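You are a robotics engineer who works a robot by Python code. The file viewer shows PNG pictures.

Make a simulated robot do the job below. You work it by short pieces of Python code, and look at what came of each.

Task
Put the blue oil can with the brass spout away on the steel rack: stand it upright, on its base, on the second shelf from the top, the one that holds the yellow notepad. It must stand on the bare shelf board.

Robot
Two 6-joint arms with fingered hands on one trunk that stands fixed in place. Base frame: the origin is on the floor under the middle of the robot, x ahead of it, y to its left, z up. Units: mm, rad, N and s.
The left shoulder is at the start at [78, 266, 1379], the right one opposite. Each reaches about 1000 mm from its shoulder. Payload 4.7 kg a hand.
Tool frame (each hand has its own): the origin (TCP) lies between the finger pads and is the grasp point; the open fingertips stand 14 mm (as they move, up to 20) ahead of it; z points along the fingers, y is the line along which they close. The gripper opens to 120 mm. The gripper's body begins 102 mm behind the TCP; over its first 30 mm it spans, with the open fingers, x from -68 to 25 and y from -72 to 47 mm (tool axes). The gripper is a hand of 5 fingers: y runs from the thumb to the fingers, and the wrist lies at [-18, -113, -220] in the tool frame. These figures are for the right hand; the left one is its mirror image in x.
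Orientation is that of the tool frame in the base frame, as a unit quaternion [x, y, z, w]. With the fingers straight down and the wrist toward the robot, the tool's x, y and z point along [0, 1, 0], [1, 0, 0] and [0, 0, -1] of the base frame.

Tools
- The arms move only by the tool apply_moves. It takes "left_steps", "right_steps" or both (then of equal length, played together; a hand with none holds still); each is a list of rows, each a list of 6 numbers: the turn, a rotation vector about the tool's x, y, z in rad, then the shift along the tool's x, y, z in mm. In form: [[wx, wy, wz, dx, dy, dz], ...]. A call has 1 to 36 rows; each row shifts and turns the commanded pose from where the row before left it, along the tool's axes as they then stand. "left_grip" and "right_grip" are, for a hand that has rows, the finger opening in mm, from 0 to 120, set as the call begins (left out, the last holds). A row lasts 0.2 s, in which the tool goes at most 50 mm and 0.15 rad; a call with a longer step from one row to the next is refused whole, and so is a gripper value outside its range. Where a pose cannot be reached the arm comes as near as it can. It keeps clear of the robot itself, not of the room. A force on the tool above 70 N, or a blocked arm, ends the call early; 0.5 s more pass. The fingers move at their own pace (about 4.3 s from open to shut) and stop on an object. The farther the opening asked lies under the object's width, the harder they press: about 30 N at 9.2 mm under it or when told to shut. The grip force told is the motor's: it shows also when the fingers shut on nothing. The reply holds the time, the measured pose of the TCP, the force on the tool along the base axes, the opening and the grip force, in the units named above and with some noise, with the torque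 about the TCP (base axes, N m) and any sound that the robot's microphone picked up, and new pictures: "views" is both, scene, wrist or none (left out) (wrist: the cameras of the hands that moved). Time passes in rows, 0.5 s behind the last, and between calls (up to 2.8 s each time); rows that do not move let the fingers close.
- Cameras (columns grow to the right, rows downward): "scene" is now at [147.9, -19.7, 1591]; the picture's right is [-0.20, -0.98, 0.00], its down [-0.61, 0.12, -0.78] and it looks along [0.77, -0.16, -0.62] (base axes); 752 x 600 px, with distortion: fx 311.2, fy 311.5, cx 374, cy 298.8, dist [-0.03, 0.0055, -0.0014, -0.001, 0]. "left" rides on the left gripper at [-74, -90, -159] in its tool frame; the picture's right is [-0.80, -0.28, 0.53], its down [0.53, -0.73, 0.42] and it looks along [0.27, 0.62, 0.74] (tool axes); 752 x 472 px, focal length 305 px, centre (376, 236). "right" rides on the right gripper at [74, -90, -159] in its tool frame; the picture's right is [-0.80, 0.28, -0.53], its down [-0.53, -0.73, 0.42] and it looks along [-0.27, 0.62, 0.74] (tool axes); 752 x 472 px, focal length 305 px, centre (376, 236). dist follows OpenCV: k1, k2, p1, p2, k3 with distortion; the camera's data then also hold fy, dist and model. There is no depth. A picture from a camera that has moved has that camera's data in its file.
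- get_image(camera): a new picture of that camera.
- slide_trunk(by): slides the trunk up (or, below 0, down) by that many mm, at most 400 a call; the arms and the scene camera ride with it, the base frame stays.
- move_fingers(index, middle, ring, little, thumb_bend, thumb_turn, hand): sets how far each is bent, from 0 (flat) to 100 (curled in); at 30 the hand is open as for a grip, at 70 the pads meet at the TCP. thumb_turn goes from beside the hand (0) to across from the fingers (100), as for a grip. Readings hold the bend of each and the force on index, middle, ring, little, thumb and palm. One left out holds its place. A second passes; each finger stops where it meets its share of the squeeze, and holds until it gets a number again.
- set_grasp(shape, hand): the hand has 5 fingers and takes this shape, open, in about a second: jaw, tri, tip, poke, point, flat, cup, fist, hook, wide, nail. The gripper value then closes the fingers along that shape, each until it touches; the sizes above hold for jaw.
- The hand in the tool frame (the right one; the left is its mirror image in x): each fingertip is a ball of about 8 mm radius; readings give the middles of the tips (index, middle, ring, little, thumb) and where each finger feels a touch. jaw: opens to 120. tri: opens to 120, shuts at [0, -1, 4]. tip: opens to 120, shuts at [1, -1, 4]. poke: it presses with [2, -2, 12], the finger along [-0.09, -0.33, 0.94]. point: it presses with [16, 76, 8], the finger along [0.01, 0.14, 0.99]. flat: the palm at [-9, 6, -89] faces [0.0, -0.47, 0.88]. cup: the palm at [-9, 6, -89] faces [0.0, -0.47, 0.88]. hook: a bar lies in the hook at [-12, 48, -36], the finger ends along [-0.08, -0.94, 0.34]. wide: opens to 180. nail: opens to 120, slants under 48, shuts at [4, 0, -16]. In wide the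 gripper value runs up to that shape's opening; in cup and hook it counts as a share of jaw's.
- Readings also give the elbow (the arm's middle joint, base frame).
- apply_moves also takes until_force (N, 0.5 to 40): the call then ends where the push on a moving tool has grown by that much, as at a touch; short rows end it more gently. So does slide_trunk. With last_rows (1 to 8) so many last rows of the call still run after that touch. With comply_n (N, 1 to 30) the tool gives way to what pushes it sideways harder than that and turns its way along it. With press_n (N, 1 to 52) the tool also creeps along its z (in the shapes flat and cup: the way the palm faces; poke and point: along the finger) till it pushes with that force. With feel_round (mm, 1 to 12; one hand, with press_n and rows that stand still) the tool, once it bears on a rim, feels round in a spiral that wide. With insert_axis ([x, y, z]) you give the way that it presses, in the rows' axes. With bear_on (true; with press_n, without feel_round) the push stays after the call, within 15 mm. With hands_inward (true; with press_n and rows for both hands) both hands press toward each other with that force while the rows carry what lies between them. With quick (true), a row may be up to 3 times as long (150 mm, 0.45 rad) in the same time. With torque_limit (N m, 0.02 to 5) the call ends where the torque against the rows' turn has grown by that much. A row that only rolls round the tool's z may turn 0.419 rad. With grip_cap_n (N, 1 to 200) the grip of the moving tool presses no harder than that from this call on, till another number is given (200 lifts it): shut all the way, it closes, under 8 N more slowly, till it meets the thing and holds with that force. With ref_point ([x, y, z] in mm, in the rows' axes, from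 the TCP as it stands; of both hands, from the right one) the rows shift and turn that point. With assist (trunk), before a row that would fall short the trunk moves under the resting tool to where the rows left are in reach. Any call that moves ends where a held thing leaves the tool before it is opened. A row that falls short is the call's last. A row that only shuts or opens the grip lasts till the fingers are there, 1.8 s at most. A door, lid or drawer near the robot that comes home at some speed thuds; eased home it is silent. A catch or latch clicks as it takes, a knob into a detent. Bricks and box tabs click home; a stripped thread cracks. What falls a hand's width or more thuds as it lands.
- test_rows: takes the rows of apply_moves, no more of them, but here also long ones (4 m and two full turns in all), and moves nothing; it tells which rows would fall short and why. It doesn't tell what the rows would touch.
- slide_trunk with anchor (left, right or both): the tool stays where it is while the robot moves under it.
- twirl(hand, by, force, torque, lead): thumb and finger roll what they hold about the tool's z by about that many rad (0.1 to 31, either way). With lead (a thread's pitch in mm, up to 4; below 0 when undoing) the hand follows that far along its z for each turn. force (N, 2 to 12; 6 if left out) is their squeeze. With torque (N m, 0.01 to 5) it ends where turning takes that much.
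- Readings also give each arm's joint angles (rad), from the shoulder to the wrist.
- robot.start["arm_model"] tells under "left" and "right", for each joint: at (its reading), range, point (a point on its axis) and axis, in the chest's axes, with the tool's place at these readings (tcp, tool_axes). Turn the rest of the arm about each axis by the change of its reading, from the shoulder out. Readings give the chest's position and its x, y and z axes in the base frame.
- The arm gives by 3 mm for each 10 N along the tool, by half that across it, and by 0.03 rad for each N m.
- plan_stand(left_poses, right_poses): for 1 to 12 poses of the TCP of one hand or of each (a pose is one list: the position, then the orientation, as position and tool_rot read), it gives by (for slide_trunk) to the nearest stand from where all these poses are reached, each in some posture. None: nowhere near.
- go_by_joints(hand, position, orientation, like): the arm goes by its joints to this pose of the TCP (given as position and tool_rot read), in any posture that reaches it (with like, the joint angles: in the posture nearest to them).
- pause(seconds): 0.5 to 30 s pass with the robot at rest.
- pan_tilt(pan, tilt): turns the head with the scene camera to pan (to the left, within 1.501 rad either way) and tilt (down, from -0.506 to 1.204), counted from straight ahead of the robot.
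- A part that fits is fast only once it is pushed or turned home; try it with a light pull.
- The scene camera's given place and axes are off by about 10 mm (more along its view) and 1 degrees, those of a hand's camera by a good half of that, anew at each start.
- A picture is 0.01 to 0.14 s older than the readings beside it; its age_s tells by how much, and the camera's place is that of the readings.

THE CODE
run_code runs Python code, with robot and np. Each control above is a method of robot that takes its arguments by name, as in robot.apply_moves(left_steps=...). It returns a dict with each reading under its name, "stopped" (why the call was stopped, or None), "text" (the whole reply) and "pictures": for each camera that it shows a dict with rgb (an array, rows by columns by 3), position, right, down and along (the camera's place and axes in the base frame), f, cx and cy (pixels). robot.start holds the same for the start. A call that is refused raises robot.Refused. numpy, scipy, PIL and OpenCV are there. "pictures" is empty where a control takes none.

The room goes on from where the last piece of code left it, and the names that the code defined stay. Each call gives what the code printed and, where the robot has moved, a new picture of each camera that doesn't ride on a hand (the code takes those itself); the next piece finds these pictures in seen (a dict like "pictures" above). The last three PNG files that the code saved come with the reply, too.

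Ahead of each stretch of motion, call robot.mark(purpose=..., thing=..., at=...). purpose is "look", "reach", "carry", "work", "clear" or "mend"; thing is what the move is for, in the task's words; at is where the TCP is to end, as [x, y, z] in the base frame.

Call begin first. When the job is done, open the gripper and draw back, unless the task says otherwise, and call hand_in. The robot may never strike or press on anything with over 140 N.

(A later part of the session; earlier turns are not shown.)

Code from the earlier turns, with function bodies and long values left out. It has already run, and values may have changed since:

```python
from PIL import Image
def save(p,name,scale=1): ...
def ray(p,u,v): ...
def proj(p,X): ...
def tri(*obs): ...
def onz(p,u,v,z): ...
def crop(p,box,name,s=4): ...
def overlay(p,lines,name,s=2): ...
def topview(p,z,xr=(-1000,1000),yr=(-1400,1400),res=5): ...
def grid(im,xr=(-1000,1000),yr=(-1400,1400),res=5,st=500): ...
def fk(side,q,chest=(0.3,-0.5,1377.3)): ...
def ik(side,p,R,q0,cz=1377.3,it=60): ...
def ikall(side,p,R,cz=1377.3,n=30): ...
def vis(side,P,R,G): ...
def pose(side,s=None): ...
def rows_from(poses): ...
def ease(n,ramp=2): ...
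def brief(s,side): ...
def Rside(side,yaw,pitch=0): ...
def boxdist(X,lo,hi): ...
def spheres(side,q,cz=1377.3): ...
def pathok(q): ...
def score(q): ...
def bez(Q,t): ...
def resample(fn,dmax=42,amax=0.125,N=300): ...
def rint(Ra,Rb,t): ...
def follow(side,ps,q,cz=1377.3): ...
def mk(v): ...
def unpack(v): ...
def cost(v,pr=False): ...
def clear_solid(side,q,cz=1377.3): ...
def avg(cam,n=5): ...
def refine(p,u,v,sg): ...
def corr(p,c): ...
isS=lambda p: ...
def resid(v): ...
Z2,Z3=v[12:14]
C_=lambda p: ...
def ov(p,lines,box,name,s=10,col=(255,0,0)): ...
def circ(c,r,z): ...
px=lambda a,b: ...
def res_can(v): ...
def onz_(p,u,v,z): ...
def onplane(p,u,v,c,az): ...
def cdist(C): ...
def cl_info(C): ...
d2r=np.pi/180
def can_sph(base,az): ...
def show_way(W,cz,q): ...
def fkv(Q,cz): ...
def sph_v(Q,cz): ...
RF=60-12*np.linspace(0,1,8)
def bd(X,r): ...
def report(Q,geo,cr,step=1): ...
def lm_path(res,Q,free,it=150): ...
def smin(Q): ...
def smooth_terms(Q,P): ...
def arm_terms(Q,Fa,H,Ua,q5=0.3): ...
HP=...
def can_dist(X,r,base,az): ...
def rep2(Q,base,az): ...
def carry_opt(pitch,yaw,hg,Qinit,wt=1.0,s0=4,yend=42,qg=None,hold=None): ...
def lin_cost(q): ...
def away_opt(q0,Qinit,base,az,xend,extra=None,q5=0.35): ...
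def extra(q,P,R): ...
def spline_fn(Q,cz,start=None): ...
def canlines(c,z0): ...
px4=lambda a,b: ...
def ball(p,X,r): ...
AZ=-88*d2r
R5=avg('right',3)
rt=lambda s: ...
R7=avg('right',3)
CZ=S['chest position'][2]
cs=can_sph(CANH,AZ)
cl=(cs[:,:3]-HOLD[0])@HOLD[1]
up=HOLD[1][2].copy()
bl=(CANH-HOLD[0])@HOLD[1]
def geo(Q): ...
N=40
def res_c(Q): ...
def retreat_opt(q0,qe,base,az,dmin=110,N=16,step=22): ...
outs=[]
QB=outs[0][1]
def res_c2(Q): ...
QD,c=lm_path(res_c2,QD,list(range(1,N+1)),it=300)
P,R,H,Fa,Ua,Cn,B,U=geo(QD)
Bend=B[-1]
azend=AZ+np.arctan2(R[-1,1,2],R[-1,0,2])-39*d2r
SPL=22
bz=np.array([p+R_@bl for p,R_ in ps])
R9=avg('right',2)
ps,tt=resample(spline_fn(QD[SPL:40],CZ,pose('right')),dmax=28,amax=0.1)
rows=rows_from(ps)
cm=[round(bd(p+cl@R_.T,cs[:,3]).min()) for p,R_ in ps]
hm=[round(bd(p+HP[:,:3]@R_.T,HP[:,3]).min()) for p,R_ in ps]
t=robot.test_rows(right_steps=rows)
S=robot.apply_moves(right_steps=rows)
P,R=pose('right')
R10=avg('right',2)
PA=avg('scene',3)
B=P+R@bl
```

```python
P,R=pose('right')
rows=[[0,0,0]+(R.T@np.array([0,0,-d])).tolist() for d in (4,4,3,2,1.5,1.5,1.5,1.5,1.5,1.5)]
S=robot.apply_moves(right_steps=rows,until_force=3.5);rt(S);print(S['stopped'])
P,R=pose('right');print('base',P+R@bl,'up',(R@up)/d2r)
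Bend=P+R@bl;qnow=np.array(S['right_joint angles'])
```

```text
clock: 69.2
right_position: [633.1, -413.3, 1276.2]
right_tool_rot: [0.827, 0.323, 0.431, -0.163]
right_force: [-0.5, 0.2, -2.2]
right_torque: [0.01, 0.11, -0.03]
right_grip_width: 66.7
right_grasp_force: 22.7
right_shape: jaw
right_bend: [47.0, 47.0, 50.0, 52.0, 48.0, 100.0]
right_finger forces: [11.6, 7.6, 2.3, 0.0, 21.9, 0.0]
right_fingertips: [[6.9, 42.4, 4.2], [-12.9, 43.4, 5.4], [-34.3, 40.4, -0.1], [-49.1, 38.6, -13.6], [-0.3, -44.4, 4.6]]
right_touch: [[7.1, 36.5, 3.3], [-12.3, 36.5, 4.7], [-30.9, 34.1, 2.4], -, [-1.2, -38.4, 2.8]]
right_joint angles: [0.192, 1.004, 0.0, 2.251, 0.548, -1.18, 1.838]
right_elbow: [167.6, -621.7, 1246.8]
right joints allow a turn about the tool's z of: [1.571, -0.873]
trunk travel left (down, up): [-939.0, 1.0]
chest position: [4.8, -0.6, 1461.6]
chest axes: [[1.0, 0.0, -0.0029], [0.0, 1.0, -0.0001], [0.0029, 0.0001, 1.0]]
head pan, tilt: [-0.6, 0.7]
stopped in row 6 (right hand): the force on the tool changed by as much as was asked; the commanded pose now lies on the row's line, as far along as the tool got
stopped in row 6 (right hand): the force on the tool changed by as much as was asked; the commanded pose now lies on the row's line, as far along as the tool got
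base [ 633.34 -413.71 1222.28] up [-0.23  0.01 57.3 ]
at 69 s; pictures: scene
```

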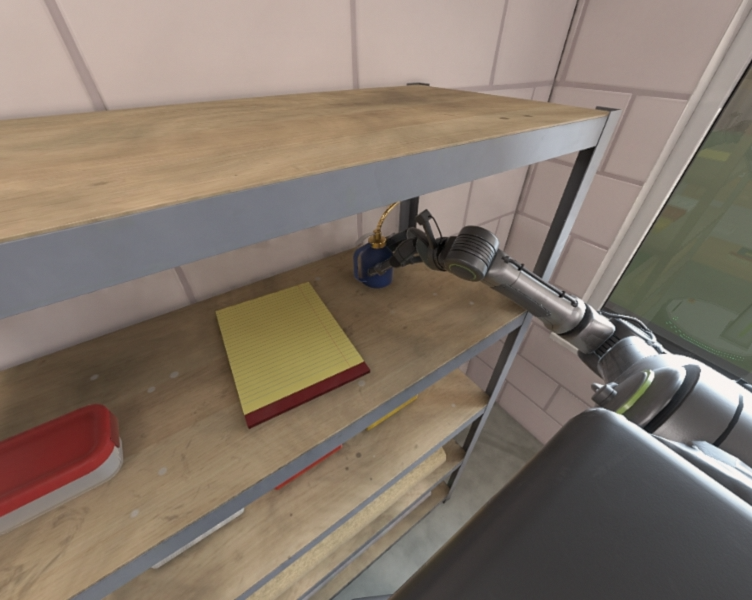

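```python
P,R=pose('right');azend=AZ+np.arctan2(R[1,2],R[0,2])-39*d2r
outs=[]
for qe in ([0.1,1.3,0,2.4,0.5,-1.6,1.9],[0.0,1.3,0,2.4,0.6,-1.4,1.9]):
    QB,c=retreat_opt(qnow,qe,Bend,azend,dmin=140);outs.append((c,QB))
outs.sort(key=lambda a:a[0]);QB=outs[0][1];print([o[0] for o in outs]);rep2(QB,Bend,azend)
S=robot.apply_moves(right_steps=[[0,0,0]+(R.T@np.array([0,0,-0.9])).tolist()]);brief(S,'right')
assert S['right_force'][2]>-2
robot.mark(purpose="clear",thing="blue oil can",at=fkv(QB[-1],CZ)[0][0].round().tolist())
S=robot.apply_moves(right_steps=[[0]*6],right_grip=120);brief(S,'right');print(S['right_fingertips'])
R11=avg('right',2)
Image.fromarray(np.hstack([R5['rgb'][40:460,200:520],R11['rgb'][40:460,200:520]])).resize((1280,840),Image.BICUBIC).save('a.png')
```

```text
[np.float64(30.331459625835425), np.float64(30.36550627687225)]
0 [ 631. -413. 1279.] yaw 42 pitch 35 roll 1 [ 0.19  1.    2.25  0.55 -1.18  1.84] can 16 17 22(2,s2) 41(3,postFR) 188
1 [ 627. -417. 1279.] yaw 41 pitch 36 roll 1 [ 0.19  1.02  2.26  0.55 -1.2   1.84] can 18 17 23(2,s2) 40(4,postFR) 184
2 [ 621. -423. 1279.] yaw 40 pitch 39 roll 2 [ 0.19  1.04  2.27  0.56 -1.23  1.84] can 20 0 26(2,s2) 39(4,postFR) 178
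3 [ 614. -429. 1278.] yaw 39 pitch 41 roll 2 [ 0.19  1.07  2.29  0.56 -1.27  1.83] can 22 0 27(1,s2) 39(4,postFR) 172
4 [ 605. -437. 1277.] yaw 38 pitch 44 roll 3 [ 0.18  1.1   2.31  0.57 -1.31  1.83] can 26 0 28(1,s2) 39(4,postFR) 165
5 [ 596. -444. 1276.] yaw 37 pitch 46 roll 3 [ 0.18  1.13  2.32  0.59 -1.36  1.83] can 32 0 28(1,s2) 39(4,postFR) 158
6 [ 587. -452. 1275.] yaw 35 pitch 49 roll 3 [ 0.18  1.15  2.34  0.6  -1.4   1.83] can 39 0 28(1,s2) 40(4,postFR) 151
7 [ 577. -460. 1273.] yaw 34 pitch 52 roll 3 [ 0.17  1.18  2.35  0.61 -1.44  1.84] can 48 0 28(1,s2) 41(4,postFR) 145
8 [ 567. -467. 1272.] yaw 33 pitch 55 roll 3 [ 0.17  1.21  2.36  0.63 -1.49  1.84] can 58 0 28(1,s2) 42(4,postFR) 138
9 [ 556. -475. 1270.] yaw 31 pitch 57 roll 3 [ 0.17  1.24  2.37  0.65 -1.53  1.84] can 68 0 28(1,s2) 43(4,postFR) 132
10 [ 546. -483. 1269.] yaw 30 pitch 60 roll 3 [ 0.16  1.26  2.39  0.67 -1.57  1.84] can 80 3 28(1,s2) 44(4,postFR) 126
11 [ 534. -491. 1268.] yaw 28 pitch 63 roll 3 [ 0.16  1.29  2.4   0.7  -1.61  1.85] can 91 3 28(1,s2) 46(4,postFR) 121
12 [ 523. -498. 1266.] yaw 27 pitch 65 roll 3 [ 0.16  1.31  2.4   0.72 -1.65  1.85] can 102 3 28(1,s2) 47(4,postFR) 116
13 [ 512. -505. 1265.] yaw 25 pitch 68 roll 3 [ 0.15  1.34  2.41  0.74 -1.69  1.86] can 113 3 28(1,s2) 47(7,s1) 111
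14 [ 502. -512. 1264.] yaw 24 pitch 71 roll 3 [ 0.15  1.36  2.42  0.77 -1.72  1.86] can 124 3 28(1,s2) 43(7,s1) 107
15 [ 492. -517. 1263.] yaw 22 pitch 73 roll 3 [ 0.15  1.38  2.42  0.79 -1.75  1.86] can 133 3 28(1,s2) 41(7,s1) 103
16 [ 486. -520. 1263.] yaw 22 pitch 74 roll 3 [ 0.15  1.39  2.42  0.81 -1.77  1.87] can 140 6 28(3,s2) 39(7,s1) 101
stopped: None t 69.6 chest [4.7, -0.3, 1461.7]
  position [632.8, -413.6, 1276.2]
  tool_rot [0.827, 0.324, 0.431, -0.162]
  force [0.3, 0.7, -1.3]
  torque [0.04, 0.08, 0.0]
  grip_width 66.7
  grasp_force 22.2
  finger forces [11.8, 7.7, 2.3, 0.0, 21.8, 0.1]
  joint angles [0.19, 1.005, 0.0, 2.251, 0.55, -1.176, 1.838]
  elbow [167.5, -624.8, 1240.5]
 * right_touch [[7.2, 37.6, 3.8], [-12.0, 36.4, 5.0], [-31.0, 33.7, 3.1], None, [-0.8, -38.1, 2.8]]
 * right joints allow a turn about the tool's z of [1.571, -0.873]
stopped: None t 71.5 chest [4.4, -0.4, 1461.7]
  position [631.4, -412.7, 1273.8]
  tool_rot [0.827, 0.324, 0.431, -0.162]
  force [-0.5, -0.2, -0.1]
  torque [0.01, -0.01, 0.01]
  grip_width 114.1
  grasp_force 0.1
  finger forces [0.0, 0.0, 0.0, 0.1, 0.0, 0.0]
  joint angles [0.188, 1.002, 0.0, 2.25, 0.546, -1.175, 1.836]
  elbow [164.2, -622.6, 1242.9]
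 * left_mean force [-0.16, -0.19, -0.01]
 * right_mean force [0.31, -0.17, 0.16]
 * right joints allow a turn about the tool's z of [1.571, -0.873]
[[7.9, 68.6, 4.0], [-12.7, 68.3, 4.4], [-32.7, 69.8, -0.4], [-51.0, 67.0, -22.0], [0.6, -68.6, 2.3]]
at 72 s; pictures: scene, a.png
```

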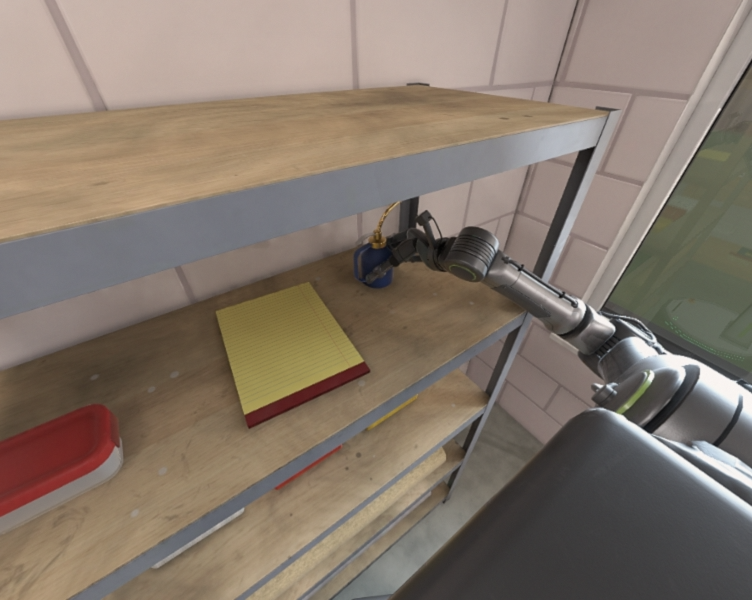

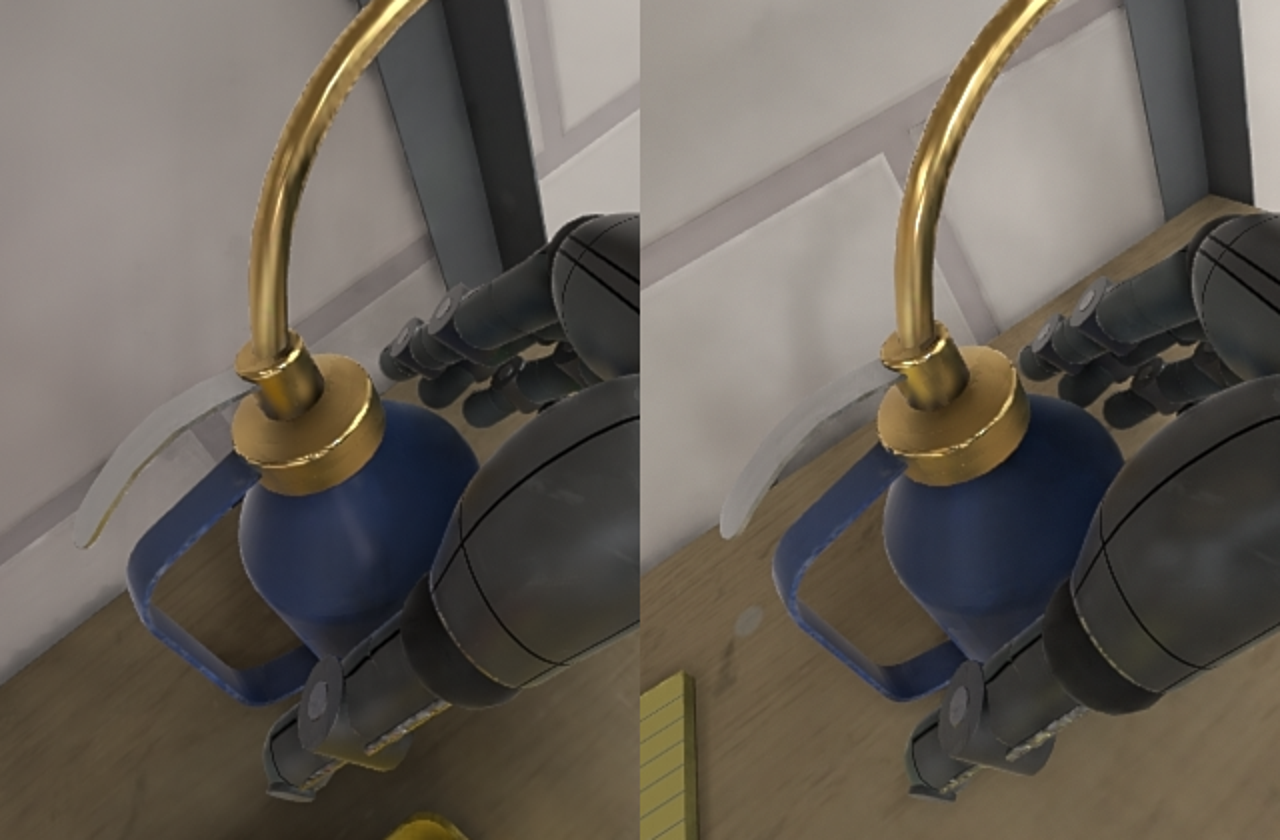

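```python
ps,tt=resample(spline_fn(QB,CZ,pose('right')),dmax=24,amax=0.1);rows=rows_from(ps)
print([round(can_dist(p+HP[:,:3]@R_.T,HP[:,3],np.r_[Bend[:2],Z2],azend).min()) for p,R_ in ps],[round(bd(p+HP[:,:3]@R_.T,HP[:,3]).min()) for p,R_ in ps])
t=robot.test_rows(right_steps=rows);print(len(rows),t['text'])
assert t['text'].startswith('every row')
S=robot.apply_moves(right_steps=rows);brief(S,'right')
R12=avg('right',2);save(R12,'r.png',1.5);PB=avg('scene',3)
ov(C_(PB),canlines(Bend,Z2),(200,150,600,460),'a.png',3)
```

```text
[17, 19, 21, 30, 44, 61, 81, 100, 120, 133, 138] [17, 20, 24, 27, 28, 28, 28, 28, 28, 28, 28]
10 every row is in reach
right fingertips at the last pose, as now bent (base frame): [[529.0, -575.0, 1265.0], [512.0, -585.0, 1258.0], [495.0, -597.0, 1257.0], [473.0, -606.0, 1274.0], [453.0, -461.0, 1259.0]]
stopped: None t 74.0 chest [3.0, -0.4, 1461.3]
  position [487.1, -521.0, 1263.3]
  tool_rot [0.955, 0.263, 0.14, -0.017]
  force [-0.5, 0.2, -0.1]
  torque [0.01, -0.01, -0.01]
  grip_width 115.5
  grasp_force 0.1
  finger forces [0.0, 0.1, 0.0, 0.1, 0.0, 0.0]
  joint angles [0.145, 1.403, 0.0, 2.426, 0.815, -1.758, 1.881]
  elbow [134.6, -686.1, 1400.3]
 * right joints allow a turn about the tool's z of [0.175, -0.349]
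at 74 s; pictures: scene, r.png, a.png
```

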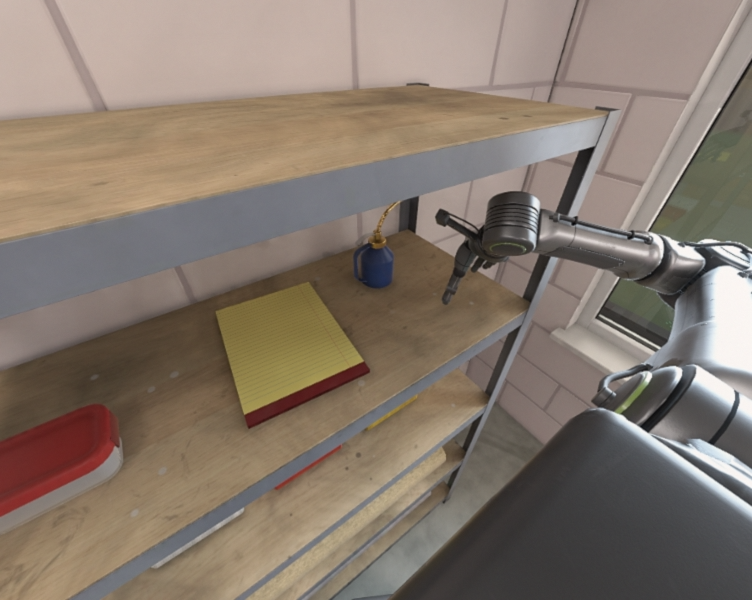

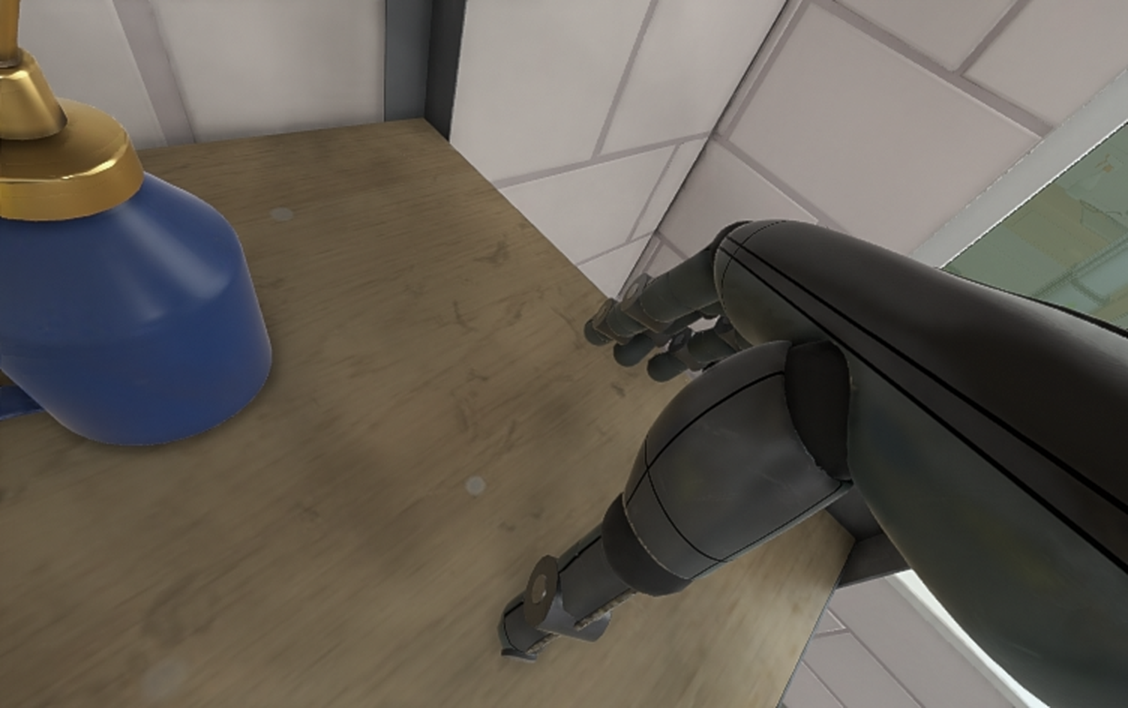

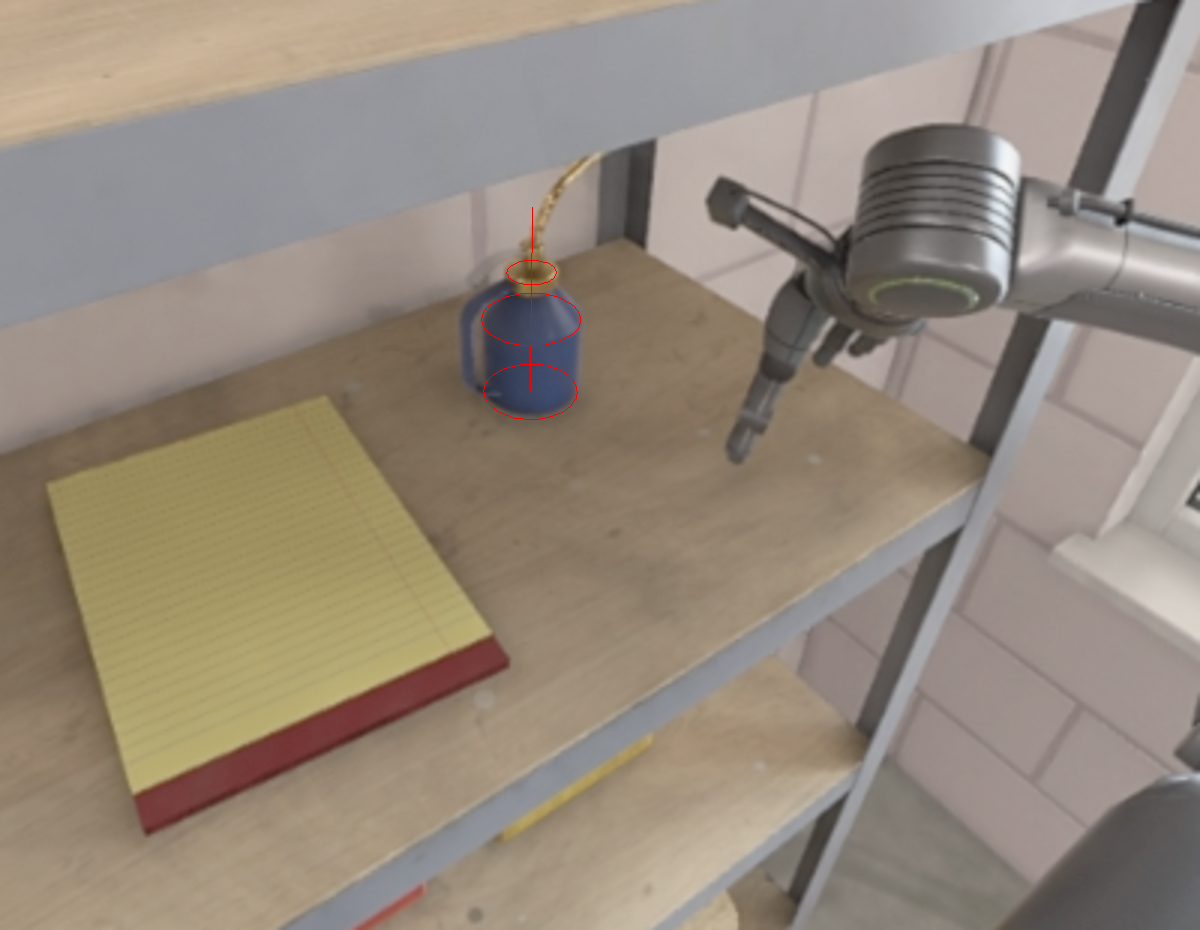

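Request:
hand_in()

```text
Handed in.
```

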